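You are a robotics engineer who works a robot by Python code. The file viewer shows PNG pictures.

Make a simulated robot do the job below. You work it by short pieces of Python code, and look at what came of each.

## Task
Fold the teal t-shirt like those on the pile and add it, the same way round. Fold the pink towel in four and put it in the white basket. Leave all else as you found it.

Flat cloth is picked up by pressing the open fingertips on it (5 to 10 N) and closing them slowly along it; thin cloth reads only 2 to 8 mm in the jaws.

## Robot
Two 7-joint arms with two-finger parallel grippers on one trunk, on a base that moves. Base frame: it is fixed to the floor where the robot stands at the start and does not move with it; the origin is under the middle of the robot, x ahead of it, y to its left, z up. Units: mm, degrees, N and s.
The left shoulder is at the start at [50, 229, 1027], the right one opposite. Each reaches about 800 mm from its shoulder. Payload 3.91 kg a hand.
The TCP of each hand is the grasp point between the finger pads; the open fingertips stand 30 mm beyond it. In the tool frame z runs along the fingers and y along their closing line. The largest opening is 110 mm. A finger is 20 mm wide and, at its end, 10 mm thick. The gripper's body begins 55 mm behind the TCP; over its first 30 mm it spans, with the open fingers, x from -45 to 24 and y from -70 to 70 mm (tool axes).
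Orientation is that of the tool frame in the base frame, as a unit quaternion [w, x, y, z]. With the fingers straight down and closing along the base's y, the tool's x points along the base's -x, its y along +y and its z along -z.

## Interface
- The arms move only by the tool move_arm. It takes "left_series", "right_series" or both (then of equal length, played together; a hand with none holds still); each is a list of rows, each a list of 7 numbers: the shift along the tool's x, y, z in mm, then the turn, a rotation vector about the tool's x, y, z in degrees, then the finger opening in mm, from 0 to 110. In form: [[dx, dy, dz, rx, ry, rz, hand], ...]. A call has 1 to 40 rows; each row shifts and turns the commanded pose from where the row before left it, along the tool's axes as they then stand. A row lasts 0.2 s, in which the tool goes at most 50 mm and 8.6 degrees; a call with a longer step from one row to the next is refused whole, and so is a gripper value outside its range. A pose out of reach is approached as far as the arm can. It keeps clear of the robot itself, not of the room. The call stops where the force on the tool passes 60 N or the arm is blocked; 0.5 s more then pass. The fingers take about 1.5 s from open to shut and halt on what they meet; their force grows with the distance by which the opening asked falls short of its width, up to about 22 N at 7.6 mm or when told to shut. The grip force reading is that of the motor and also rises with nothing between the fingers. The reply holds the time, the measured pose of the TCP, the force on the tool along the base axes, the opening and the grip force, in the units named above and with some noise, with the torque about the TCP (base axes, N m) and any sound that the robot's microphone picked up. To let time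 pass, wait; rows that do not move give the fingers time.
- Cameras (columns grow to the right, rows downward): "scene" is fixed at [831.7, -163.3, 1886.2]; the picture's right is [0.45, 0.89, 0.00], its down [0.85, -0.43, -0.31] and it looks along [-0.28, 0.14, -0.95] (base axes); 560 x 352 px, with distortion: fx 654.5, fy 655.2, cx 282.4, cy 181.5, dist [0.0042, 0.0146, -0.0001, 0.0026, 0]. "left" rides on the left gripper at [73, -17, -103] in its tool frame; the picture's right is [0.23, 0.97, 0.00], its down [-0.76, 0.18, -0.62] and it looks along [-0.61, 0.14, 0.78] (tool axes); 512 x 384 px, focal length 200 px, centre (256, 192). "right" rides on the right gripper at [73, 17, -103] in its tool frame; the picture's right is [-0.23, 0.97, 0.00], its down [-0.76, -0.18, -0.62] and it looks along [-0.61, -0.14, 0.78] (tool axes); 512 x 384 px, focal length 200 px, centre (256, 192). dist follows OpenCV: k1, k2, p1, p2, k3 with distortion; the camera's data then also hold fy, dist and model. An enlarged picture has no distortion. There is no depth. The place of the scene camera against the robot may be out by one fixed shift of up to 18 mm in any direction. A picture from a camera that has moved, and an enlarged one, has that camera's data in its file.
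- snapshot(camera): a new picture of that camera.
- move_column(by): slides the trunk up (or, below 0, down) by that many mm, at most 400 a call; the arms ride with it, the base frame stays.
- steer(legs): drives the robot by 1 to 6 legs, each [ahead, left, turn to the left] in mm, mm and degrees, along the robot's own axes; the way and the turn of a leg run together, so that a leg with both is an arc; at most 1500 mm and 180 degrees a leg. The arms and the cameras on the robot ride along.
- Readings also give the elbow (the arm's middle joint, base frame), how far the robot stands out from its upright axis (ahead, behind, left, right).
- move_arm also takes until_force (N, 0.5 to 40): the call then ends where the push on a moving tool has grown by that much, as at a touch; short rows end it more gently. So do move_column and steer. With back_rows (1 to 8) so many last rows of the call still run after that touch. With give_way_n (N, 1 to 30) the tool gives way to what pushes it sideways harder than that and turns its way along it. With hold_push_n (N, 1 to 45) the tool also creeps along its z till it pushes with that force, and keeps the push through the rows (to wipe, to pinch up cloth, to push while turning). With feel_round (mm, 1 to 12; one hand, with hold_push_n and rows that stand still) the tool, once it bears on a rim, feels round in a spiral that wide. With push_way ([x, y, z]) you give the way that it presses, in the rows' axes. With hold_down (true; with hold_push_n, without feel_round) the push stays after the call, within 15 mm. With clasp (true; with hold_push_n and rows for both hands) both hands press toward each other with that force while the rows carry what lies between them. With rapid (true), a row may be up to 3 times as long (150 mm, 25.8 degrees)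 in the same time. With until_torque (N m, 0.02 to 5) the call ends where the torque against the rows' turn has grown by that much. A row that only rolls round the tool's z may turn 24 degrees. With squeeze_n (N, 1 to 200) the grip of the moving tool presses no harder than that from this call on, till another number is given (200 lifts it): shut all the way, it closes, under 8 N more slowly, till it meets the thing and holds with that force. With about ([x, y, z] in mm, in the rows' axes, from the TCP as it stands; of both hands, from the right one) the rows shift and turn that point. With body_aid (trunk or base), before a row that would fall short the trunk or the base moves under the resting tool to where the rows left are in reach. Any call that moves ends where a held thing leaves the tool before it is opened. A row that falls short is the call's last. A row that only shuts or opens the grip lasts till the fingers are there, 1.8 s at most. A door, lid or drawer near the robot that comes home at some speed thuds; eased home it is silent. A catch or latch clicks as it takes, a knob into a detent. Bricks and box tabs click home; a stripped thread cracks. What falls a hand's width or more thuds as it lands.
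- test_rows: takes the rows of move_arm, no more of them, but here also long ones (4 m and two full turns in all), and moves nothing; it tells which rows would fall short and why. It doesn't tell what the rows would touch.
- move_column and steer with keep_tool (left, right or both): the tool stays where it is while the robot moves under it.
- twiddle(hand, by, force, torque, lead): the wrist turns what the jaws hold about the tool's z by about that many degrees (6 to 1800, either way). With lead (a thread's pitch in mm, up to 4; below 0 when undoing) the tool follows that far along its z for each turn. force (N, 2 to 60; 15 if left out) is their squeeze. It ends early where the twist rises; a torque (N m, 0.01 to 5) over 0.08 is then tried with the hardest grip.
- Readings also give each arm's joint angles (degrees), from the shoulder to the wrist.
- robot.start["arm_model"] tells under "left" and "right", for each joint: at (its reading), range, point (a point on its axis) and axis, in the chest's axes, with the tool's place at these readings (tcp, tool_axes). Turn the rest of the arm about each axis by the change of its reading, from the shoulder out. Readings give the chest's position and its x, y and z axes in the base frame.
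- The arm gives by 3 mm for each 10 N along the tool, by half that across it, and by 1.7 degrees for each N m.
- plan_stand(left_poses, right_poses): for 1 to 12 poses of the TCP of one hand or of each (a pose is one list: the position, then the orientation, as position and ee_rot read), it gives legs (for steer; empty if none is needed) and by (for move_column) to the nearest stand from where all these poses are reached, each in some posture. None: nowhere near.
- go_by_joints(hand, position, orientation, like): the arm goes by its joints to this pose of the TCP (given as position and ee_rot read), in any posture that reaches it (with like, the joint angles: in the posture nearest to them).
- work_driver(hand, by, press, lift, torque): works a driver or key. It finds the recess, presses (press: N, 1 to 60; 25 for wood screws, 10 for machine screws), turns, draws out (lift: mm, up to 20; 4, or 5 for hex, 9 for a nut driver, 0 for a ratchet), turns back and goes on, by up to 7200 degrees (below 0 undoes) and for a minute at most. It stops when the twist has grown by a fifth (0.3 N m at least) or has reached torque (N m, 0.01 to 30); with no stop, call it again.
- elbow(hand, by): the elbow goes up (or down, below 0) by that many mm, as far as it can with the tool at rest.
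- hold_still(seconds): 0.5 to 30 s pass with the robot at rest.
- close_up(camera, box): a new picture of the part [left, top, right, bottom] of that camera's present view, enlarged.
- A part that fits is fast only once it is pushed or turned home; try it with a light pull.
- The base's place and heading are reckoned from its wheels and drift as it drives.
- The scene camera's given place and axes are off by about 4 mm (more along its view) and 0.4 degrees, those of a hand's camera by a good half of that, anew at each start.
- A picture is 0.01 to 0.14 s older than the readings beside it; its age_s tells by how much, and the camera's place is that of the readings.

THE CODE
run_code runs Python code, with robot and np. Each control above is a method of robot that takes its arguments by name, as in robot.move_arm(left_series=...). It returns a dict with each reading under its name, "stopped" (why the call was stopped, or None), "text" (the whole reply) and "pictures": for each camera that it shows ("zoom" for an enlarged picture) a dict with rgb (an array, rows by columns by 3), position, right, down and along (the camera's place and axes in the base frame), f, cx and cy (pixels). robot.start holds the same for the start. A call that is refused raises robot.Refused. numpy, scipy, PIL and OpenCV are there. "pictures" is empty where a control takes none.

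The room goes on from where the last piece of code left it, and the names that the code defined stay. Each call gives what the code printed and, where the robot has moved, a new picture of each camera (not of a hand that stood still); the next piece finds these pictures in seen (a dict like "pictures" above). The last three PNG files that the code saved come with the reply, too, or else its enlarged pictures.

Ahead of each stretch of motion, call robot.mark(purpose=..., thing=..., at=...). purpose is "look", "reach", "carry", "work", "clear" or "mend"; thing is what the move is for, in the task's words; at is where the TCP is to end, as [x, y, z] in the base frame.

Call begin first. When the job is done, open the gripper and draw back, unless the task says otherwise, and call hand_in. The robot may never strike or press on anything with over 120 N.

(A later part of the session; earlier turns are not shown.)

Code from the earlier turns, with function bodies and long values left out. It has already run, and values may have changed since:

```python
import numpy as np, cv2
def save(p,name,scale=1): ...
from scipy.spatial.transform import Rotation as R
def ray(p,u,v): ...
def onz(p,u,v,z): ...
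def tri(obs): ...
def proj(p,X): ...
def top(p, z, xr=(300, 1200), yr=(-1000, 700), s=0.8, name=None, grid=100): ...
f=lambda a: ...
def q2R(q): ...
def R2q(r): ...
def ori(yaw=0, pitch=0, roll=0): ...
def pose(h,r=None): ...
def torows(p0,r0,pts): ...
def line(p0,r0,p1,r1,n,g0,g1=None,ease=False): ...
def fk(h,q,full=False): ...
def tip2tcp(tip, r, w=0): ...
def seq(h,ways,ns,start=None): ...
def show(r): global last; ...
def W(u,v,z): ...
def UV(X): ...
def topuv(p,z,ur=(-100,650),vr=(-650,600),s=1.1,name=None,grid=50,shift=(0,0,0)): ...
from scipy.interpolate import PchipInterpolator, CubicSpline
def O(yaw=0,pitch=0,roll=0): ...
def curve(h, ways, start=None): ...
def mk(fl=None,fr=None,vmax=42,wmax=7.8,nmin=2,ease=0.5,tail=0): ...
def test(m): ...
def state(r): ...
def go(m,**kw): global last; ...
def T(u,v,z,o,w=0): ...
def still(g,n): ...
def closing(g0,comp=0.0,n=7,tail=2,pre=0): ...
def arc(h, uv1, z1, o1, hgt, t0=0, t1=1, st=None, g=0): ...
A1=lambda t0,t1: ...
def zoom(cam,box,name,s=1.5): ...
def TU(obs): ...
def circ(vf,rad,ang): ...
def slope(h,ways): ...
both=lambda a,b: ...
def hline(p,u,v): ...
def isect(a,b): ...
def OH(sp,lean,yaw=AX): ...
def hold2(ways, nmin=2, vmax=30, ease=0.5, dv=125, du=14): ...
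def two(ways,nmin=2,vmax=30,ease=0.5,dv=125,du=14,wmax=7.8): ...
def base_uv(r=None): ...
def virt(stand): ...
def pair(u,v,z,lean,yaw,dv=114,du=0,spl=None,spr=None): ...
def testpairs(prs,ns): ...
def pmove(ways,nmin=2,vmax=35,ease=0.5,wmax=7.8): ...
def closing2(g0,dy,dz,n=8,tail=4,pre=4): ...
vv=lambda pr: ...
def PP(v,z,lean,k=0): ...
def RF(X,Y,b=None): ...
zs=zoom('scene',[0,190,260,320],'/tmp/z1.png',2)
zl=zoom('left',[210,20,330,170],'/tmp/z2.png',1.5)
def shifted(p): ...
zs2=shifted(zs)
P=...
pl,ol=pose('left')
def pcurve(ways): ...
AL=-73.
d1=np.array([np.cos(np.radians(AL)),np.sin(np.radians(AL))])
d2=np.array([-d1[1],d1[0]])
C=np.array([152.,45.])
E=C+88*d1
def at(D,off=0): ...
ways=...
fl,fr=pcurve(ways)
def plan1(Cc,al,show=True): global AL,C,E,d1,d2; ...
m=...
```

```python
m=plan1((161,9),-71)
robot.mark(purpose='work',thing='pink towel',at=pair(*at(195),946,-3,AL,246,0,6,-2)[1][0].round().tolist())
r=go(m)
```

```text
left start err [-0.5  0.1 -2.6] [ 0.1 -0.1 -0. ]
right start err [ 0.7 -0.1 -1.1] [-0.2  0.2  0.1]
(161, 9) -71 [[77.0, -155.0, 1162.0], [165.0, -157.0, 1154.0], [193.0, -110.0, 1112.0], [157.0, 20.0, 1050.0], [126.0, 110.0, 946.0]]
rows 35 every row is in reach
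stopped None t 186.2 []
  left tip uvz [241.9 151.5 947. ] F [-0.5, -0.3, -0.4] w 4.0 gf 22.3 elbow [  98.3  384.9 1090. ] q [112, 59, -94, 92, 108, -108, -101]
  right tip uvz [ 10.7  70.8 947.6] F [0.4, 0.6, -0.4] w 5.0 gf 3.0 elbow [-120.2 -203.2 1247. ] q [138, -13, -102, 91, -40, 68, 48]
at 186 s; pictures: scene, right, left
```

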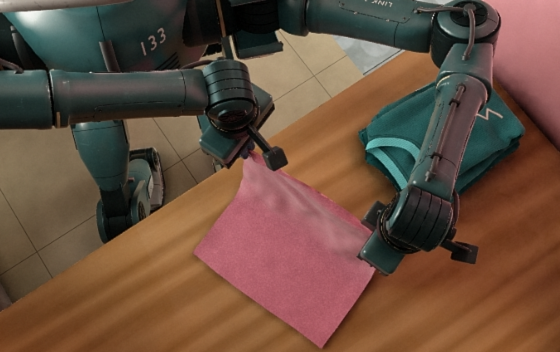

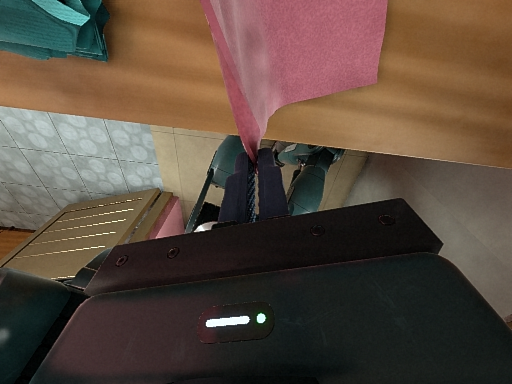

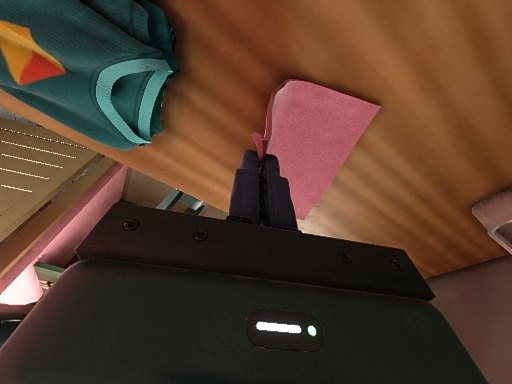

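```python
zl=zoom('left',[235,60,395,180],'/tmp/z1.png',2)
zr=zoom('right',[190,0,410,175],'/tmp/z2.png',2)
zs=zoom('scene',[170,130,410,352],'/tmp/z3.png',2)
L_,R_,S_=seen['left'],seen['right'],shifted(seen['scene'])
for z in (758,762):
  print(z,'far corner: left cam',UV(onz(L_,381,106,z)),'scene',UV(onz(S_,322,348,z)))
  print(z,'near corner: right cam',UV(onz(R_,377.5,82,z)),'scene',UV(onz(S_,193,253,z)),'left',UV(onz(L_,303,219,z)))
print(TU([(L_,381,106),(S_,322,348)]),TU([(R_,377.5,82),(S_,193,253)]))
```

```text
758 far corner: left cam [310.7  -6.  758. ] scene [321.9  -9.4 758. ]
758 near corner: right cam [ 50.4 -84.2 758. ] scene [ 59.7 -92.1 758. ] left [ 42.2 -92.3 758. ]
762 far corner: left cam [310.9  -3.5 762. ] scene [322.   -9.7 762. ]
762 near corner: right cam [ 50.8 -82.3 762. ] scene [ 60.7 -92.1 762. ] left [ 45.8 -88.8 762. ]
(array([316.2,  -8.8, 753.5]), [5.6, 5.6]) (array([ 51.4, -92.6, 737.6]), [3.2, 3.2])
at 187 s; pictures: z1.png, z2.png, z3.png
```

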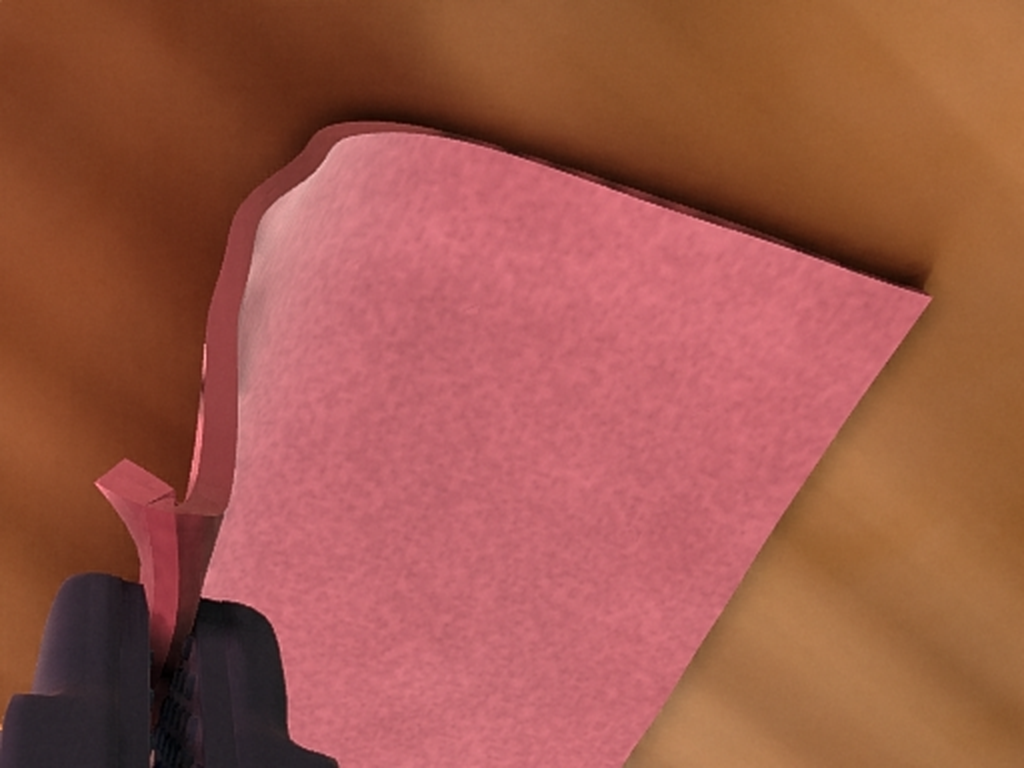

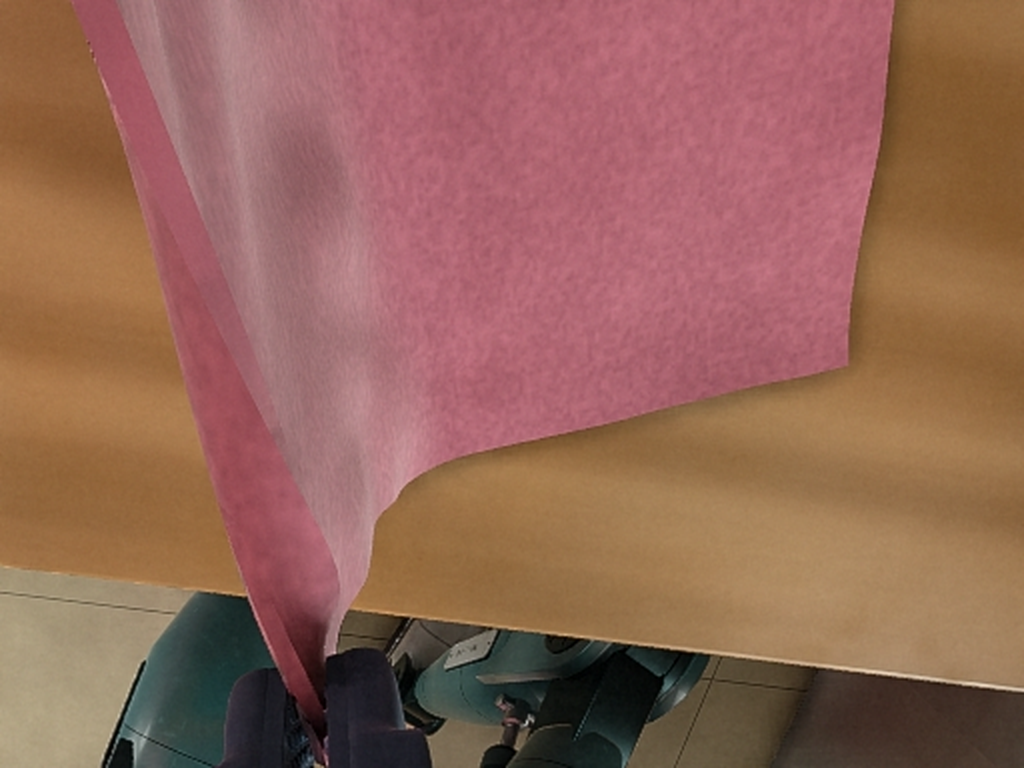

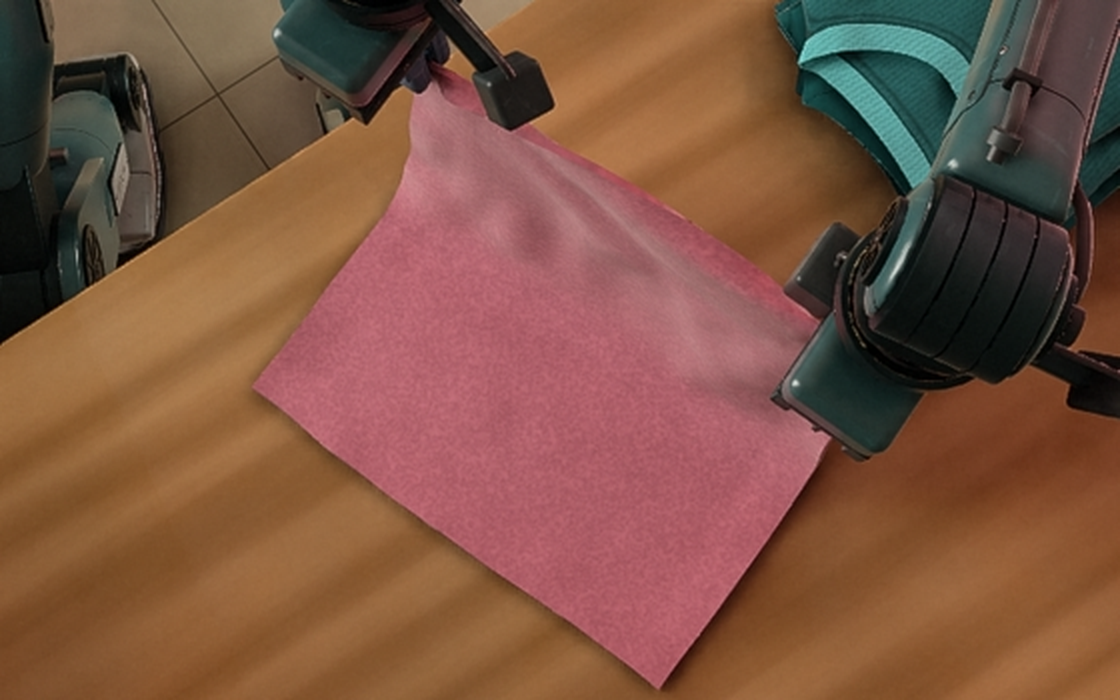

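```python
def SW(X): 
    d=np.asarray(X)[:2]-E; return np.array([d@d1,d@d2]).round(1)
def sw(s,w): return E+s*d1+w*d2
cL=SW(UV(onz(zl,931/2,297/2,761))); cR=SW(UV(onz(zr,848/2,366/2,761))); print(cL,cR)
def fpath(h,c,w,sp,ways):
    return curve(h,[(t,T(*sw(c[0]-D,w),762+hh,OH(sp,ln,AL)),OH(sp,ln,AL),0) for t,D,hh,ln in ways])
ways=[(0.13,160,160,-6),(0.55,94,94,-15),(1,26,28,-21)]
m=mk(fpath('left',cL,120.5,6,ways),fpath('right',cR,-125.5,-3,ways),vmax=22,nmin=12)
if test(m):
    robot.mark(purpose='work',thing='pink towel',at=W(*sw(cR[0]-26,-125.5),818).round().tolist())
    r=go(m)
    zl=zoom('left',[176,60,376,210],'/tmp/z1.png',2)
    zr=zoom('right',[156,60,356,210],'/tmp/z2.png',2)
```

```text
[-26.3 136.7] [ -37.4 -135.4]
rows 15 every row is in reach
stopped None t 190.7 []
  left tip uvz [286.7  14.1 790.9] F [-0.7, 0.0, 0.6] w 3.6 gf 21.8 elbow [ 153.3  184.2 1040. ] q [94, 21, -105, 55, 101, -103, -103]
  right tip uvz [ 50.7 -54.9 790.4] F [1.1, 0.6, -0.5] w 5.0 gf 2.4 elbow [ -88.2 -349.8 1137. ] q [113, 10, -121, 103, -51, 46, 28]
at 191 s; pictures: scene, right, left, z1.png, z2.png
```

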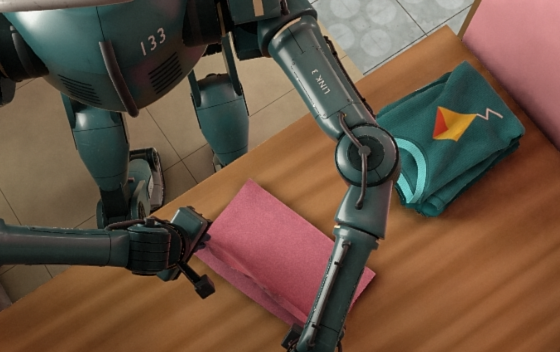

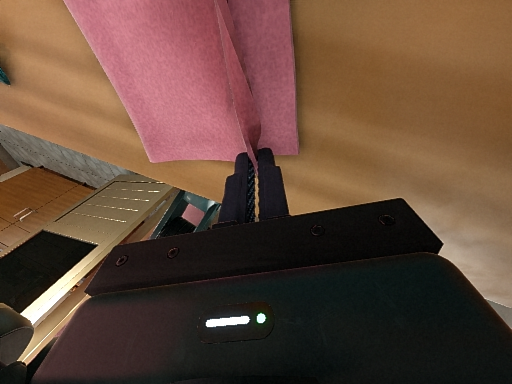

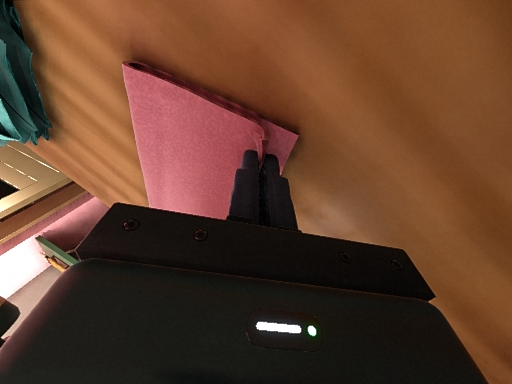

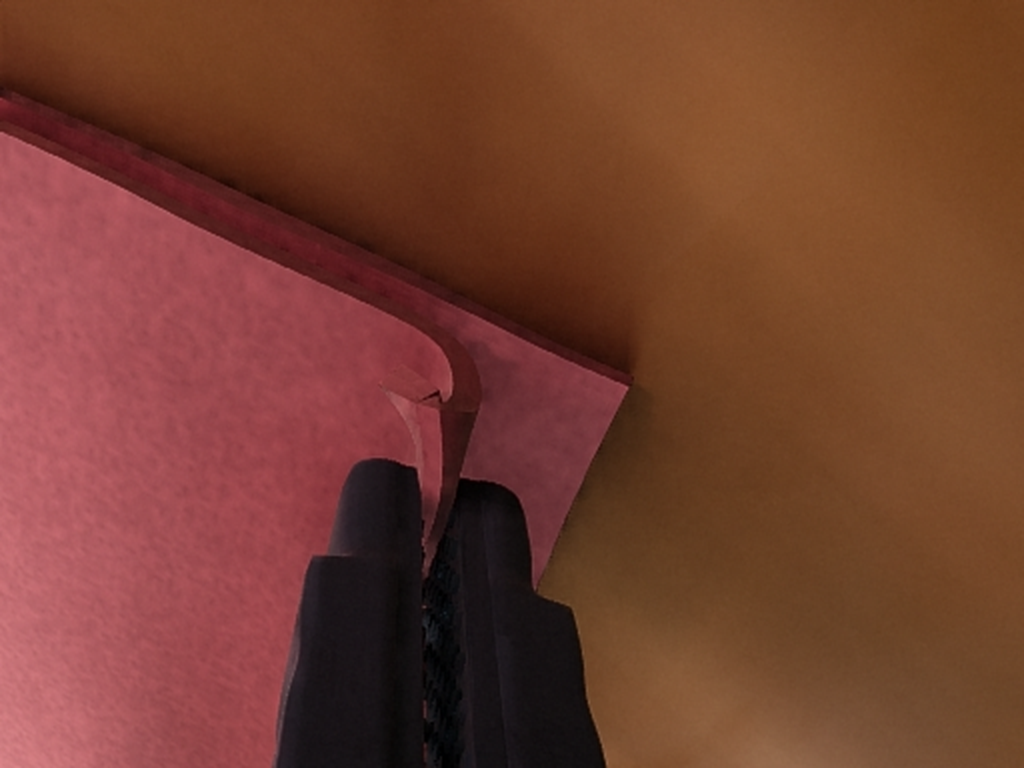

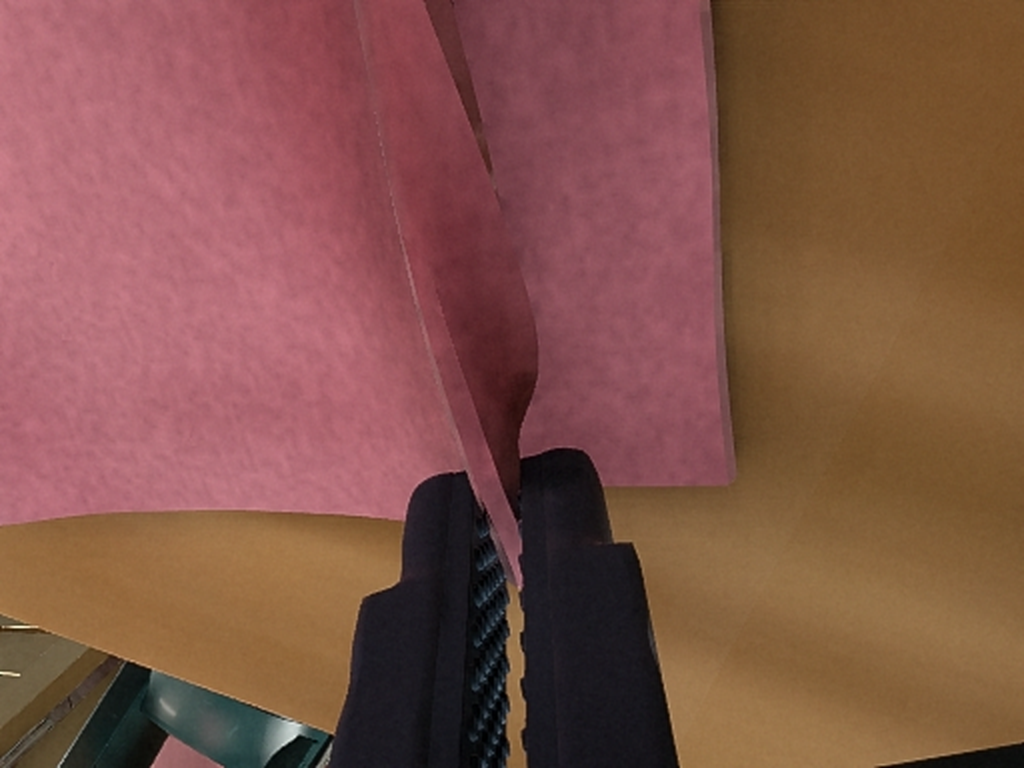

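```python
L_,R_,S_=seen['left'],seen['right'],shifted(seen['scene'])
f=lambda p,x,y,z: SW(UV(onz(p,x,y,z))).tolist()
for z in (758,761,764):
    print(z,'L lower corner',f(zl,630/2,386/2,z),'lower side',f(zl,100/2,140/2,z),'upper side',f(zl,100/2,182/2,z+7),f(zl,400/2,320/2,z+7),'fold',f(L_,122.5,64,z+5),'tip',SW(UV(pose('left')[0]+30*pose('left')[1].as_matrix()[:,2])))
    print(z,'R lower corner',f(zr,728/2,485/2,z),'lower side',f(zr,620/2,487/2,z),'upper side',f(zr,200/2,511/2,z+7),f(zr,400/2,520/2,z+7),'fold',f(R_,150,162,z+5),'tip',SW(UV(pose('right')[0]+30*pose('right')[1].as_matrix()[:,2])))
print('scene fold ends',f(S_,249,179,765),f(S_,376,273,765))
zs=zoom('scene',[170,150,410,352],'/tmp/z3.png',2)
```

```text
758 L lower corner [-30.4, 136.0] lower side [-127.6, 140.6] upper side [-122.8, 137.1] [-67.6, 134.9] fold [-199.6, 137.5] tip [-51.9 120.5]
758 R lower corner [-40.1, -138.6] lower side [-59.1, -138.5] upper side [-148.5, -137.2] [-101.2, -140.3] fold [-223.2, -139.7] tip [ -63.5 -125.1]
761 L lower corner [-30.2, 137.4] lower side [-125.5, 142.0] upper side [-120.7, 138.5] [-66.7, 136.3] fold [-196.1, 138.9] tip [-51.9 120.5]
761 R lower corner [-39.3, -137.1] lower side [-57.9, -136.9] upper side [-145.4, -135.6] [-99.0, -138.6] fold [-218.8, -138.0] tip [ -63.5 -125.1]
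764 L lower corner [-30.1, 138.7] lower side [-123.5, 143.2] upper side [-118.7, 139.9] [-65.7, 137.8] fold [-192.5, 140.3] tip [-51.9 120.5]
764 R lower corner [-38.4, -135.5] lower side [-56.8, -135.3] upper side [-142.3, -134.0] [-96.8, -136.9] fold [-214.2, -136.4] tip [ -63.5 -125.1]
scene fold ends [-190.6, -124.9] [-175.0, 154.0]
at 191 s; pictures: z3.png
```

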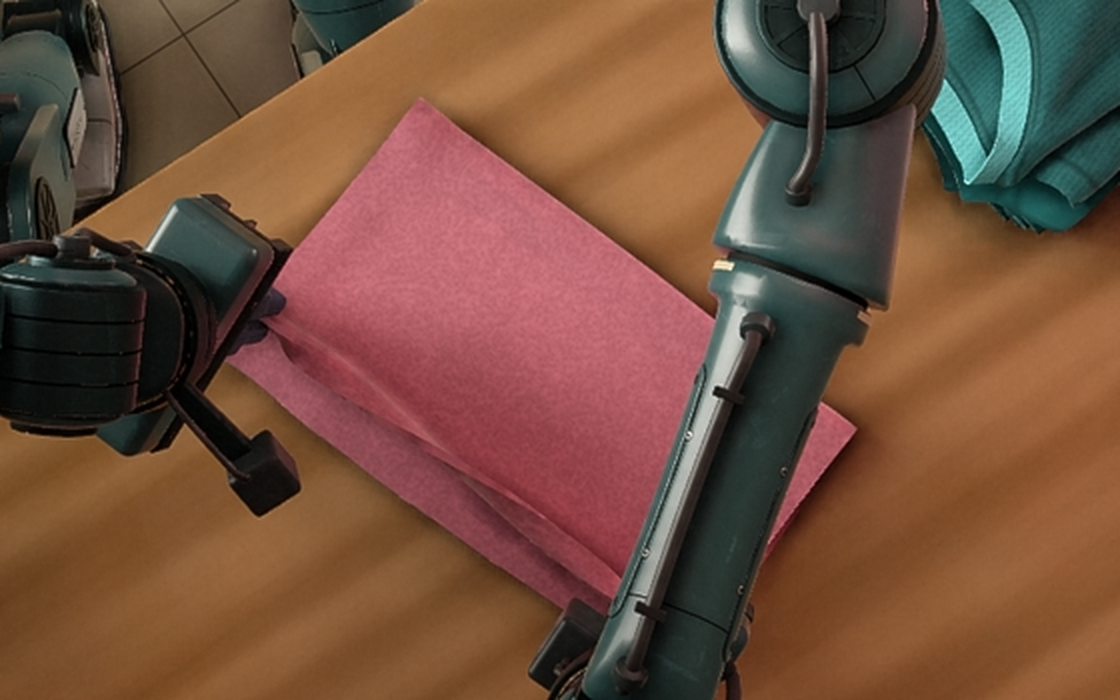

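```python
cL=np.array([-30.,137.]); cR=np.array([-39.,-137.])
def fpath2(h,c,w,sp,ways):
    return curve(h,[(t,T(*sw(c[0]-D,w),762+hh,OH(sp,ln,AL)),OH(sp,ln,AL),g) for t,D,hh,ln,g in ways])
ways=[(1,11,11,-23,0)]
m=mk(fpath2('left',cL,121.5,5,ways),fpath2('right',cR,-125,-3,ways),vmax=9,nmin=3)
test(m)
robot.mark(purpose='work',thing='pink towel',at=W(*sw(cR[0]-11,-125),800).round().tolist())
r=go(m)
ways=[(0.35,3,12,-22,18),(0.65,-8,22,-19,26),(1,-16,55,-12,30)]
m=mk(fpath2('left',cL,121.5,5,ways),fpath2('right',cR,-125,-3,ways),vmax=14,nmin=9)
if test(m):
    robot.mark(purpose='clear',thing='pink towel',at=W(*sw(cR[0]+16,-125),846).round().tolist())
    r=go(m)
    zl=zoom('left',[126,40,366,220],'/tmp/z1.png',2)
    zr=zoom('right',[106,0,366,195],'/tmp/z2.png',2)
    zs=zoom('scene',[170,150,410,352],'/tmp/z3.png',2)
```

```text
rows 4 every row is in reach
stopped None t 191.9 []
  left tip uvz [291.3   3.9 774.7] F [-1.5, -0.1, 2.0] w 4.0 gf 22.7 elbow [ 149.9  158.4 1027.9] q [91, 16, -106, 48, 100, -103, -106]
  right tip uvz [ 55.6 -68.  773. ] F [1.5, 1.0, -0.5] w 5.0 gf 3.1 elbow [ -88.1 -361.2 1120. ] q [110, 11, -122, 101, -52, 46, 25]
rows 9 every row is in reach
stopped None t 194.2 []
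  left tip uvz [300.3 -21.5 817.7] F [0.1, 0.0, -0.4] w 28.4 gf 0.0 elbow [ 152.7  181.2 1053. ] q [96, 21, -102, 55, 102, -98, -104]
  right tip uvz [ 63.2 -93.1 817.4] F [0.0, 0.0, -0.4] w 28.8 gf 0.0 elbow [-104.  -347.3 1170. ] q [120, 10, -122, 103, -53, 52, 29]
at 194 s; pictures: scene, right, left, z1.png, z2.png, z3.png
```

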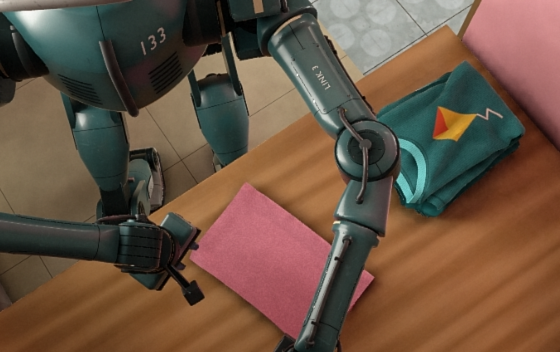

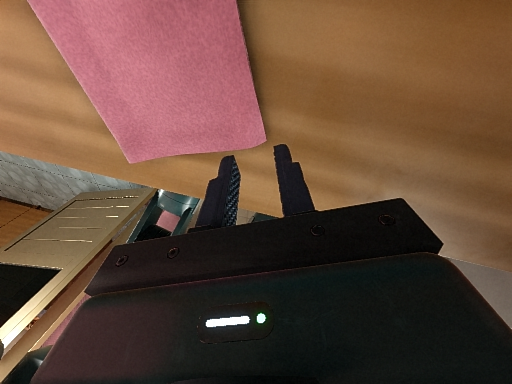

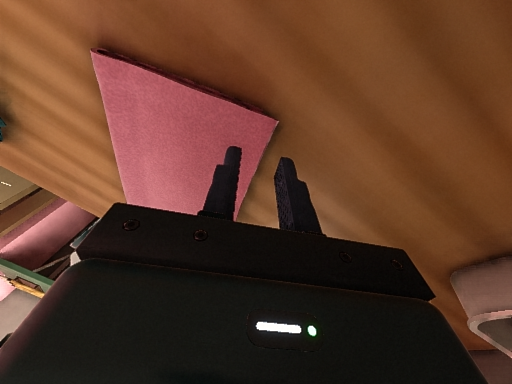

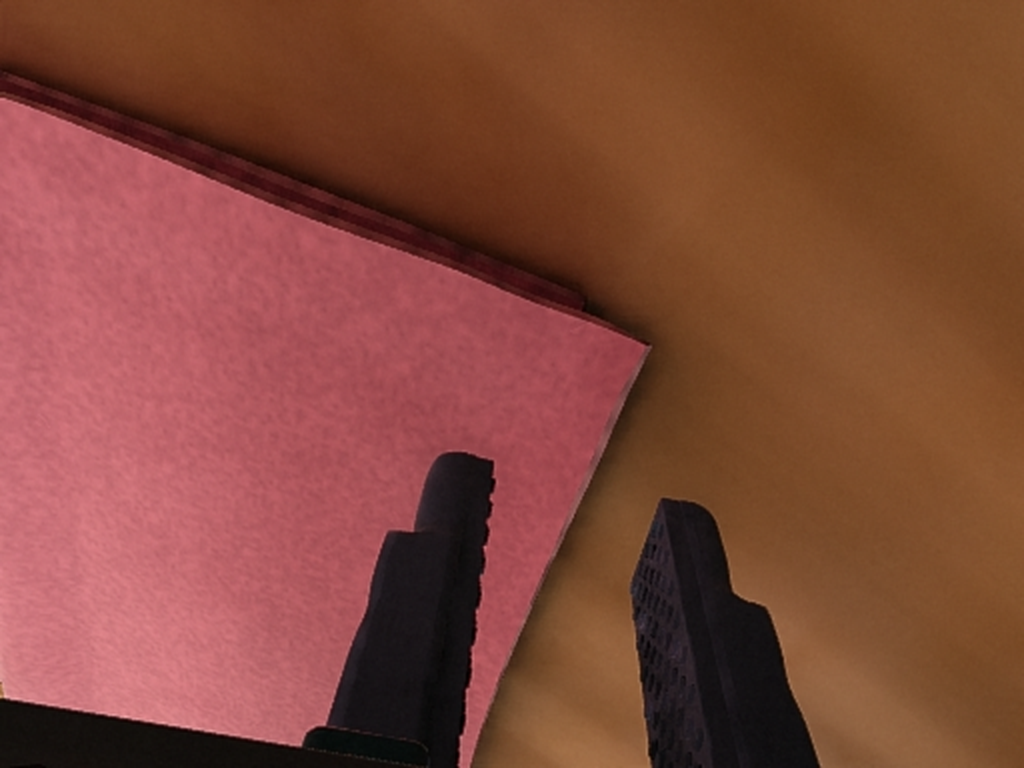

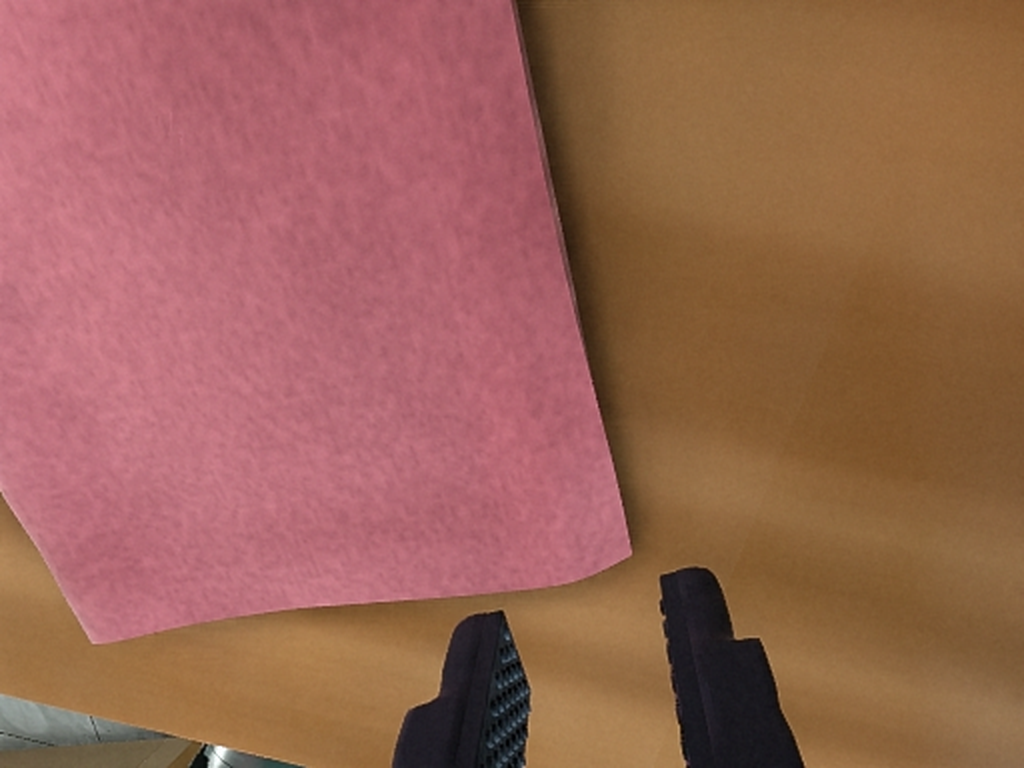

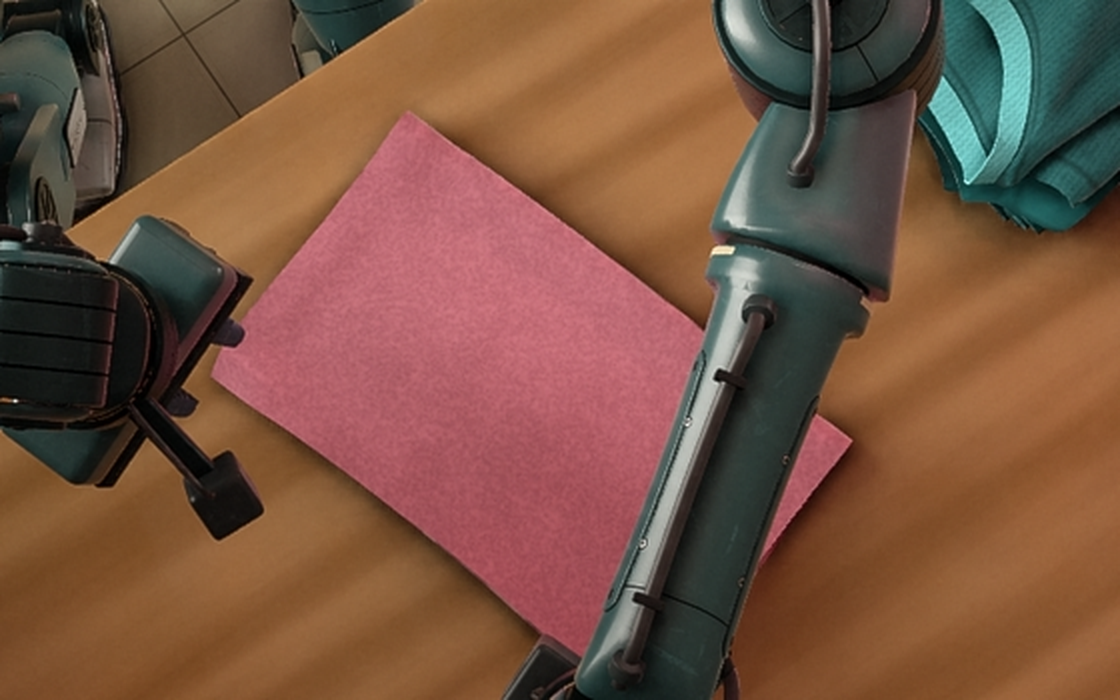

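```python
L_,R_,S_=seen['left'],seen['right'],shifted(seen['scene'])
print('L top corner',f(zl,650/2,346/2,766),'lower corner',f(zl,585/2,305/2,761),'fold',f(L_,91,50,765))
print('R top corner',f(zr,630/2,553/2,766),'fold',f(zr,97/2,643/2,765),[f(zr,x/2,y/2,766) for x,y in [(560,585),(440,598),(300,608),(200,622)]])
zs2=shifted(zs)
print('scene',[f(zs2,x/2,y/2,766) for x,y in [(212,374),(408,112),(852,440),(545,638)]])
S2=(-255,-45,12)
vt=virt(S2)
YA=AL+90
def P2(s,w,z,lean,dv=125,spl=13,spr=0,yaw=None): return pair(*sw(s,w),z,lean,YA if yaw is None else yaw,dv,0,spl,spr)
prs=[P2(-121,-135,880,8),P2(-121,-122,764,8),P2(-121,0,895,0),P2(-121,128,772,-20)]
prs=[tuple(vt(*x) for x in pr) for pr in prs]
testpairs(prs,[14,4,6,6])
print([UV(x[0]) for x in prs[0]])
```

```text
L top corner [-7.5, 134.3] lower corner [-23.6, 136.4] fold [-186.5, 142.4]
R top corner [-26.8, -132.3] fold [-208.1, -139.5] [[-46.8, -138.4], [-81.7, -138.0], [-126.4, -135.8], [-163.1, -136.3]]
scene [[-14.5, -126.4], [-182.1, -125.3], [-167.0, 155.3], [-1.9, 83.7]]
[14 18 24 30] every row is in reach
[array([-27.6, -34.2, 911.2]), array([ -65.5, -160.4,  909.7])]
at 194 s; pictures: scene
```

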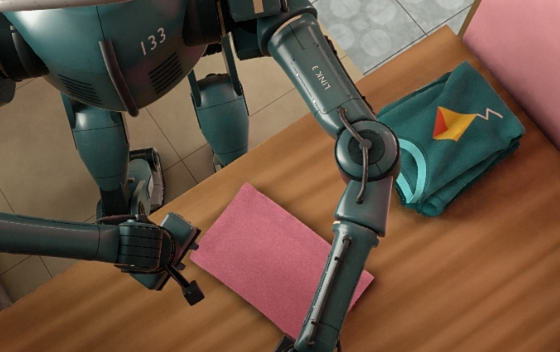

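```python
tl=UV(pose('left')[0]+30*pose('left')[1].as_matrix()[:,2]); tr=UV(pose('right')[0]+30*pose('right')[1].as_matrix()[:,2])
c0=(tl+tr)/2; dd=(tl-tr)[:2]; yaw0=np.degrees(np.arctan2(dd[1],dd[0]))-90
b=base_uv(); dpsi=b[2]-S2[2]
g_=vt(W(*sw(-122,-132),0),R.identity())[0]; ce=UV(g_)
ways=[(0,c0[0],c0[1],c0[2],-12,yaw0,np.linalg.norm(dd),5,-3,30),
      (0.45,c0[0]*0.55+ce[0]*0.45,c0[1]*0.6+ce[1]*0.4,858,-3,yaw0*0.5+(YA+dpsi)*0.5,200,10,-2,35),
      (1,ce[0],ce[1],850,7,YA+dpsi,128,13,0,40)]
fl,fr=pcurve(ways); m=mk(fl,fr,vmax=44,wmax=7.5)
if test(m):
    robot.mark(purpose='reach',thing='pink towel',at=W(*sw(-58,-132),880).round().tolist())
    r=go(m)
    b=base_uv(); 
    for h in ('left','right'):
        e=UV(r[h+'_elbow']); d=e[:2]-b[:2]; a=np.radians(S2[2]-b[2]); d=np.array([d[0]*np.cos(a)-d[1]*np.sin(a),d[0]*np.sin(a)+d[1]*np.cos(a)])
        print(h,'elbow at the new stand',d+np.array(S2[:2]),e[2])
    print([l for l in r['text'].split('\n') if 'stands' in l or 'ahead' in l])
```

```text
left start err [ 0.2  0.2 -0.7] [-0.  -0.   2.2]
right start err [ 0.3 -0.1 -0.7] [ 0.4 -0.   2.4]
rows 10 every row is in reach
stopped None t 196.8 []
  left tip uvz [-22.2 -38.6 852.4] F [-0.6, -0.1, -0.2] w 38.9 gf 0.0 elbow [ 141.8  257.3 1108. ] q [108, 34, -96, 142, 91, -72, 25]
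  right tip uvz [ -59.  -162.3  850.4] F [0.0, 0.2, 0.0] w 41.0 gf 0.0 elbow [-188.3 -389.2 1224. ] q [135, 24, -120, 137, -73, 57, 2]
left elbow at the new stand [-36.24991502 396.02567989] 1108.0
right elbow at the new stand [  72.9407059  -321.61327412] 1224.0
['stands out: [370.0, 300.0, 440.0, 410.0]']
at 197 s; pictures: scene, right, left
```

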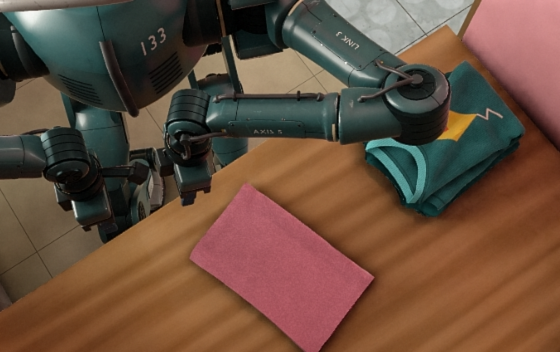

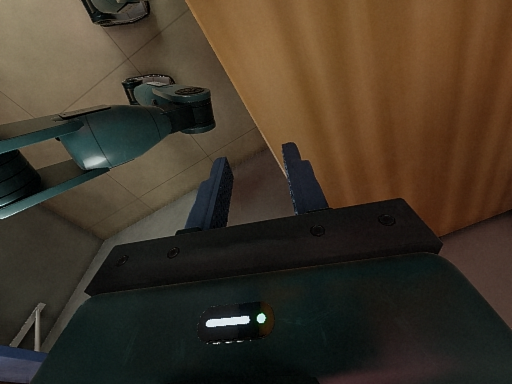

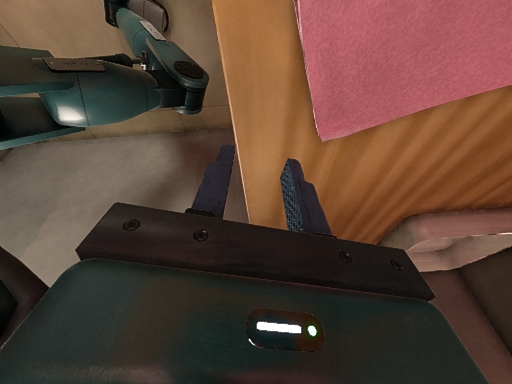

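```python
b=base_uv(); mid=np.radians((b[2]+S2[2])/2); d=np.array(S2[:2])-b[:2]
leg=[float(d[0]*np.cos(mid)+d[1]*np.sin(mid)),float(-d[0]*np.sin(mid)+d[1]*np.cos(mid)),float(S2[2]-b[2])]
print(leg)
robot.mark(purpose='reach',thing='pink towel',at=W(*sw(-58,-132),880).round().tolist())
r=robot.steer(legs=[leg]); last=r; state(r); print(base_uv())
zl=zoom('left',[156,0,476,240],'/tmp/z1.png',2)
zr=zoom('right',[156,0,476,240],'/tmp/z2.png',2)
```

```text
[45.319235741382535, -67.53256156712105, 35.7]
stopped None t 199.0 []
  left tip uvz [  3.2  62.2 852.5] F [-0.5, 0.0, -0.3] w 38.9 gf 0.1 elbow [ -33.2  398.9 1108.2] q [108, 34, -96, 142, 91, -72, 25]
  right tip uvz [ 44.3 -59.9 850.5] F [-0.3, -0.3, 0.2] w 41.0 gf 0.1 elbow [  69.4 -319.9 1224. ] q [135, 24, -120, 137, -73, 57, 2]
[-258.   -39.9   11.4]
at 199 s; pictures: scene, right, left, z1.png, z2.png
```

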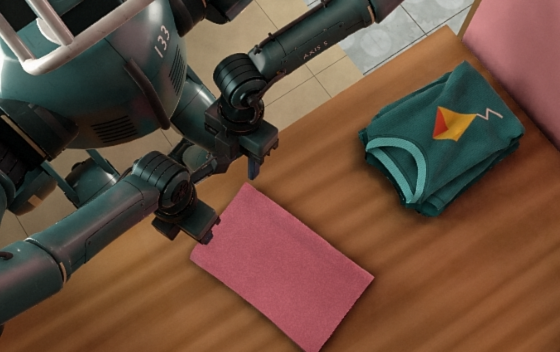

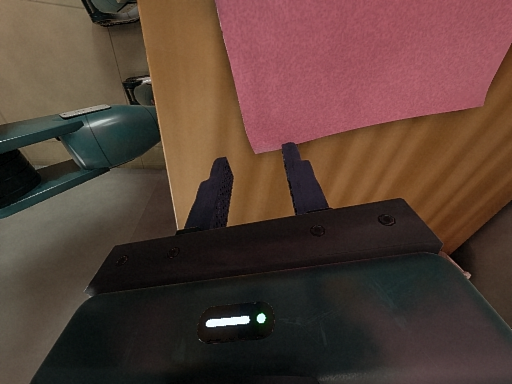

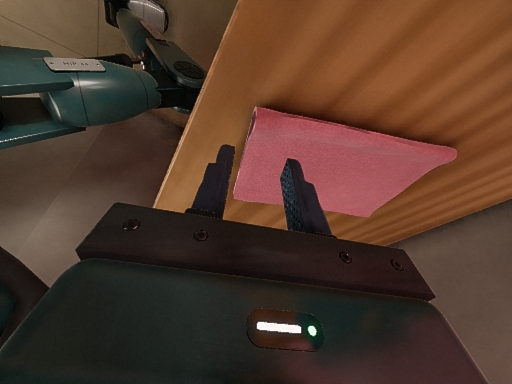

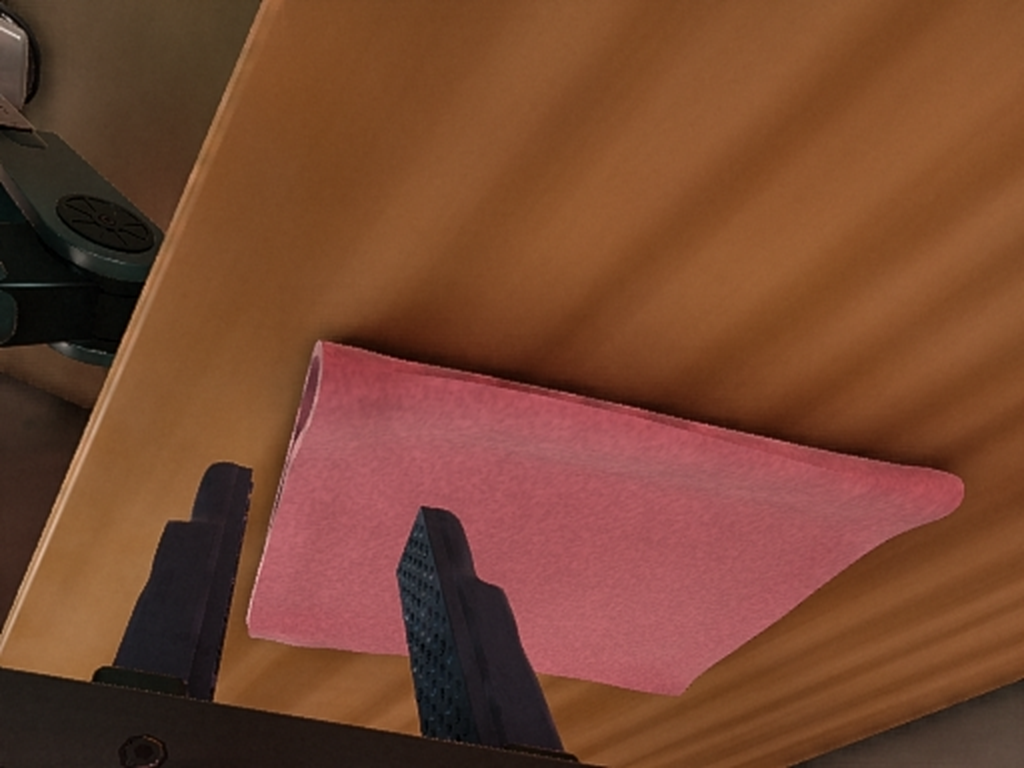

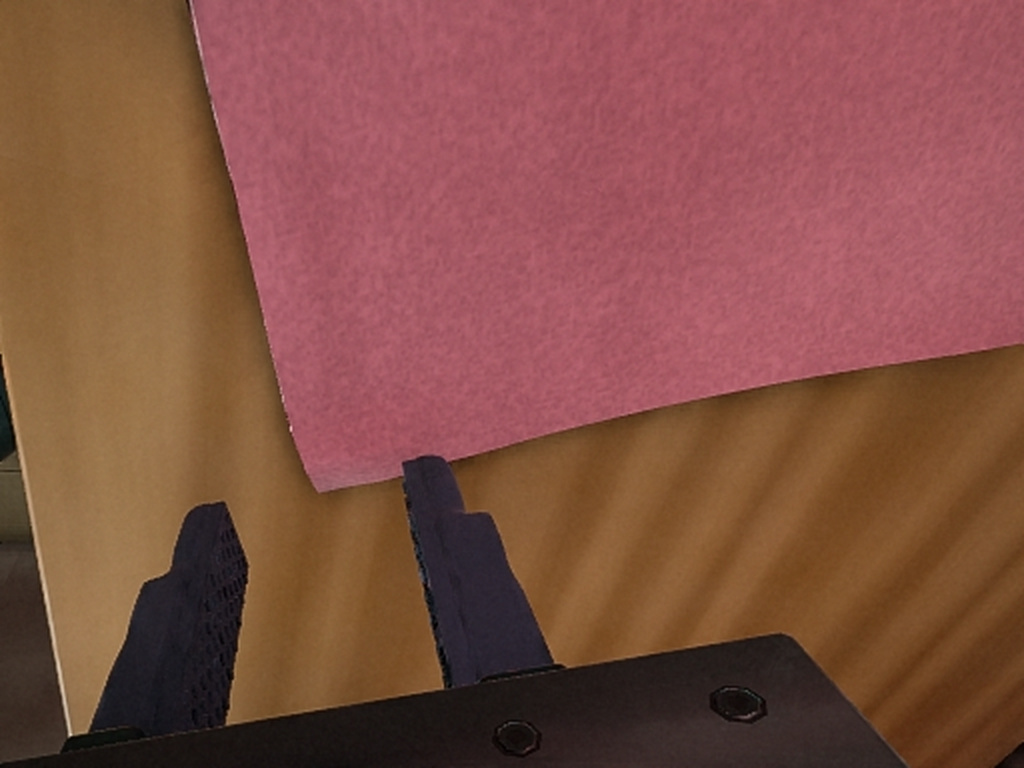

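```python
L_,R_,S_=seen['left'],seen['right'],shifted(seen['scene'])
tip=lambda h: UV(pose(h)[0]+30*pose(h)[1].as_matrix()[:,2])
print('tips',SW(tip('left')),SW(tip('right')))
for z in (760,764):
    print(z,'L near edge',[f(zl,x/2,y/2,z) for x,y in [(318,342),(305,380),(293,430),(275,500),(248,625)]],'fold line',[f(zl,x/2,y/2,z+4) for x,y in [(450,368),(650,410),(900,463),(962,487)]],'far open corner',f(zl,683/2,695/2,z))
    print(z,'R near edge',[f(zr,x/2,y/2,z) for x,y in [(190,0),(230,170),(265,340),(291,432),(318,491)]],'open edge',[f(zr,x/2,y/2,z) for x,y in [(450,462),(700,398),(1020,345)]],'far',f(R_,483,106,z),f(R_,500,62,z))
```

```text
tips [-189.7 -131.9] [ -60.8 -132.8]
760 L near edge [[-180.0, -124.4], [-165.3, -126.0], [-143.8, -126.5], [-107.7, -127.8], [-17.9, -128.1]] fold line [[-180.9, -78.0], [-177.5, 4.0], [-172.0, 129.7], [-165.2, 172.6]] far open corner [25.4, 173.3]
760 R near edge [[-161.2, -130.9], [-125.3, -132.7], [-78.6, -136.5], [-46.0, -136.6], [-20.4, -132.9]] open edge [[-16.9, -81.0], [-14.1, 16.1], [1.3, 141.5]] far [2.1, 151.7] [-45.6, 148.7]
764 L near edge [[-182.2, -125.2], [-167.8, -126.7], [-146.7, -127.1], [-111.3, -128.4], [-23.3, -128.8]] fold line [[-183.0, -79.7], [-179.8, 0.7], [-174.5, 123.9], [-167.7, 165.9]] far open corner [19.2, 166.8]
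764 R near edge [[-160.7, -131.0], [-125.5, -132.6], [-79.6, -136.4], [-47.5, -136.5], [-22.4, -132.9]] open edge [[-19.0, -81.9], [-16.3, 13.5], [-1.1, 136.6]] far [-0.4, 146.7] [-47.2, 143.6]
at 199 s; pictures: none, as the robot has not moved
```

```python
oL=OH(11,5,YA); oR=OH(-6,5,YA)
m=mk(curve('left',[(1,T(*sw(-169,-113),783,oL),oL,34)]),curve('right',[(1,T(*sw(-47,-123),781,oR),oR,34)]),vmax=25,nmin=4)
if test(m):
    robot.mark(purpose='reach',thing='pink towel',at=W(*sw(-47,-123),794).round().tolist())
    r=go(m)
    zl=zoom('left',[176,80,356,215],'/tmp/z1.png',2)
    zr=zoom('right',[166,80,346,215],'/tmp/z2.png',2)
    zs=zoom('scene',[130,90,330,290],'/tmp/z3.png',2)
```

```text
rows 4 every row is in reach
stopped None t 200.2 []
  left tip uvz [ 28.3  48.9 783.9] F [-0.4, 0.1, 0.1] w 35.6 gf 0.1 elbow [  -2.8  375.3 1066.1] q [99, 28, -104, 134, 79, -69, 25]
  right tip uvz [ 58.2 -69.9 781.4] F [-0.4, 0.0, 0.0] w 33.8 gf 0.0 elbow [ 101.9 -338.5 1169.8] q [124, 29, -129, 137, -89, 49, 2]
at 200 s; pictures: scene, right, left, z1.png, z2.png, z3.png
```

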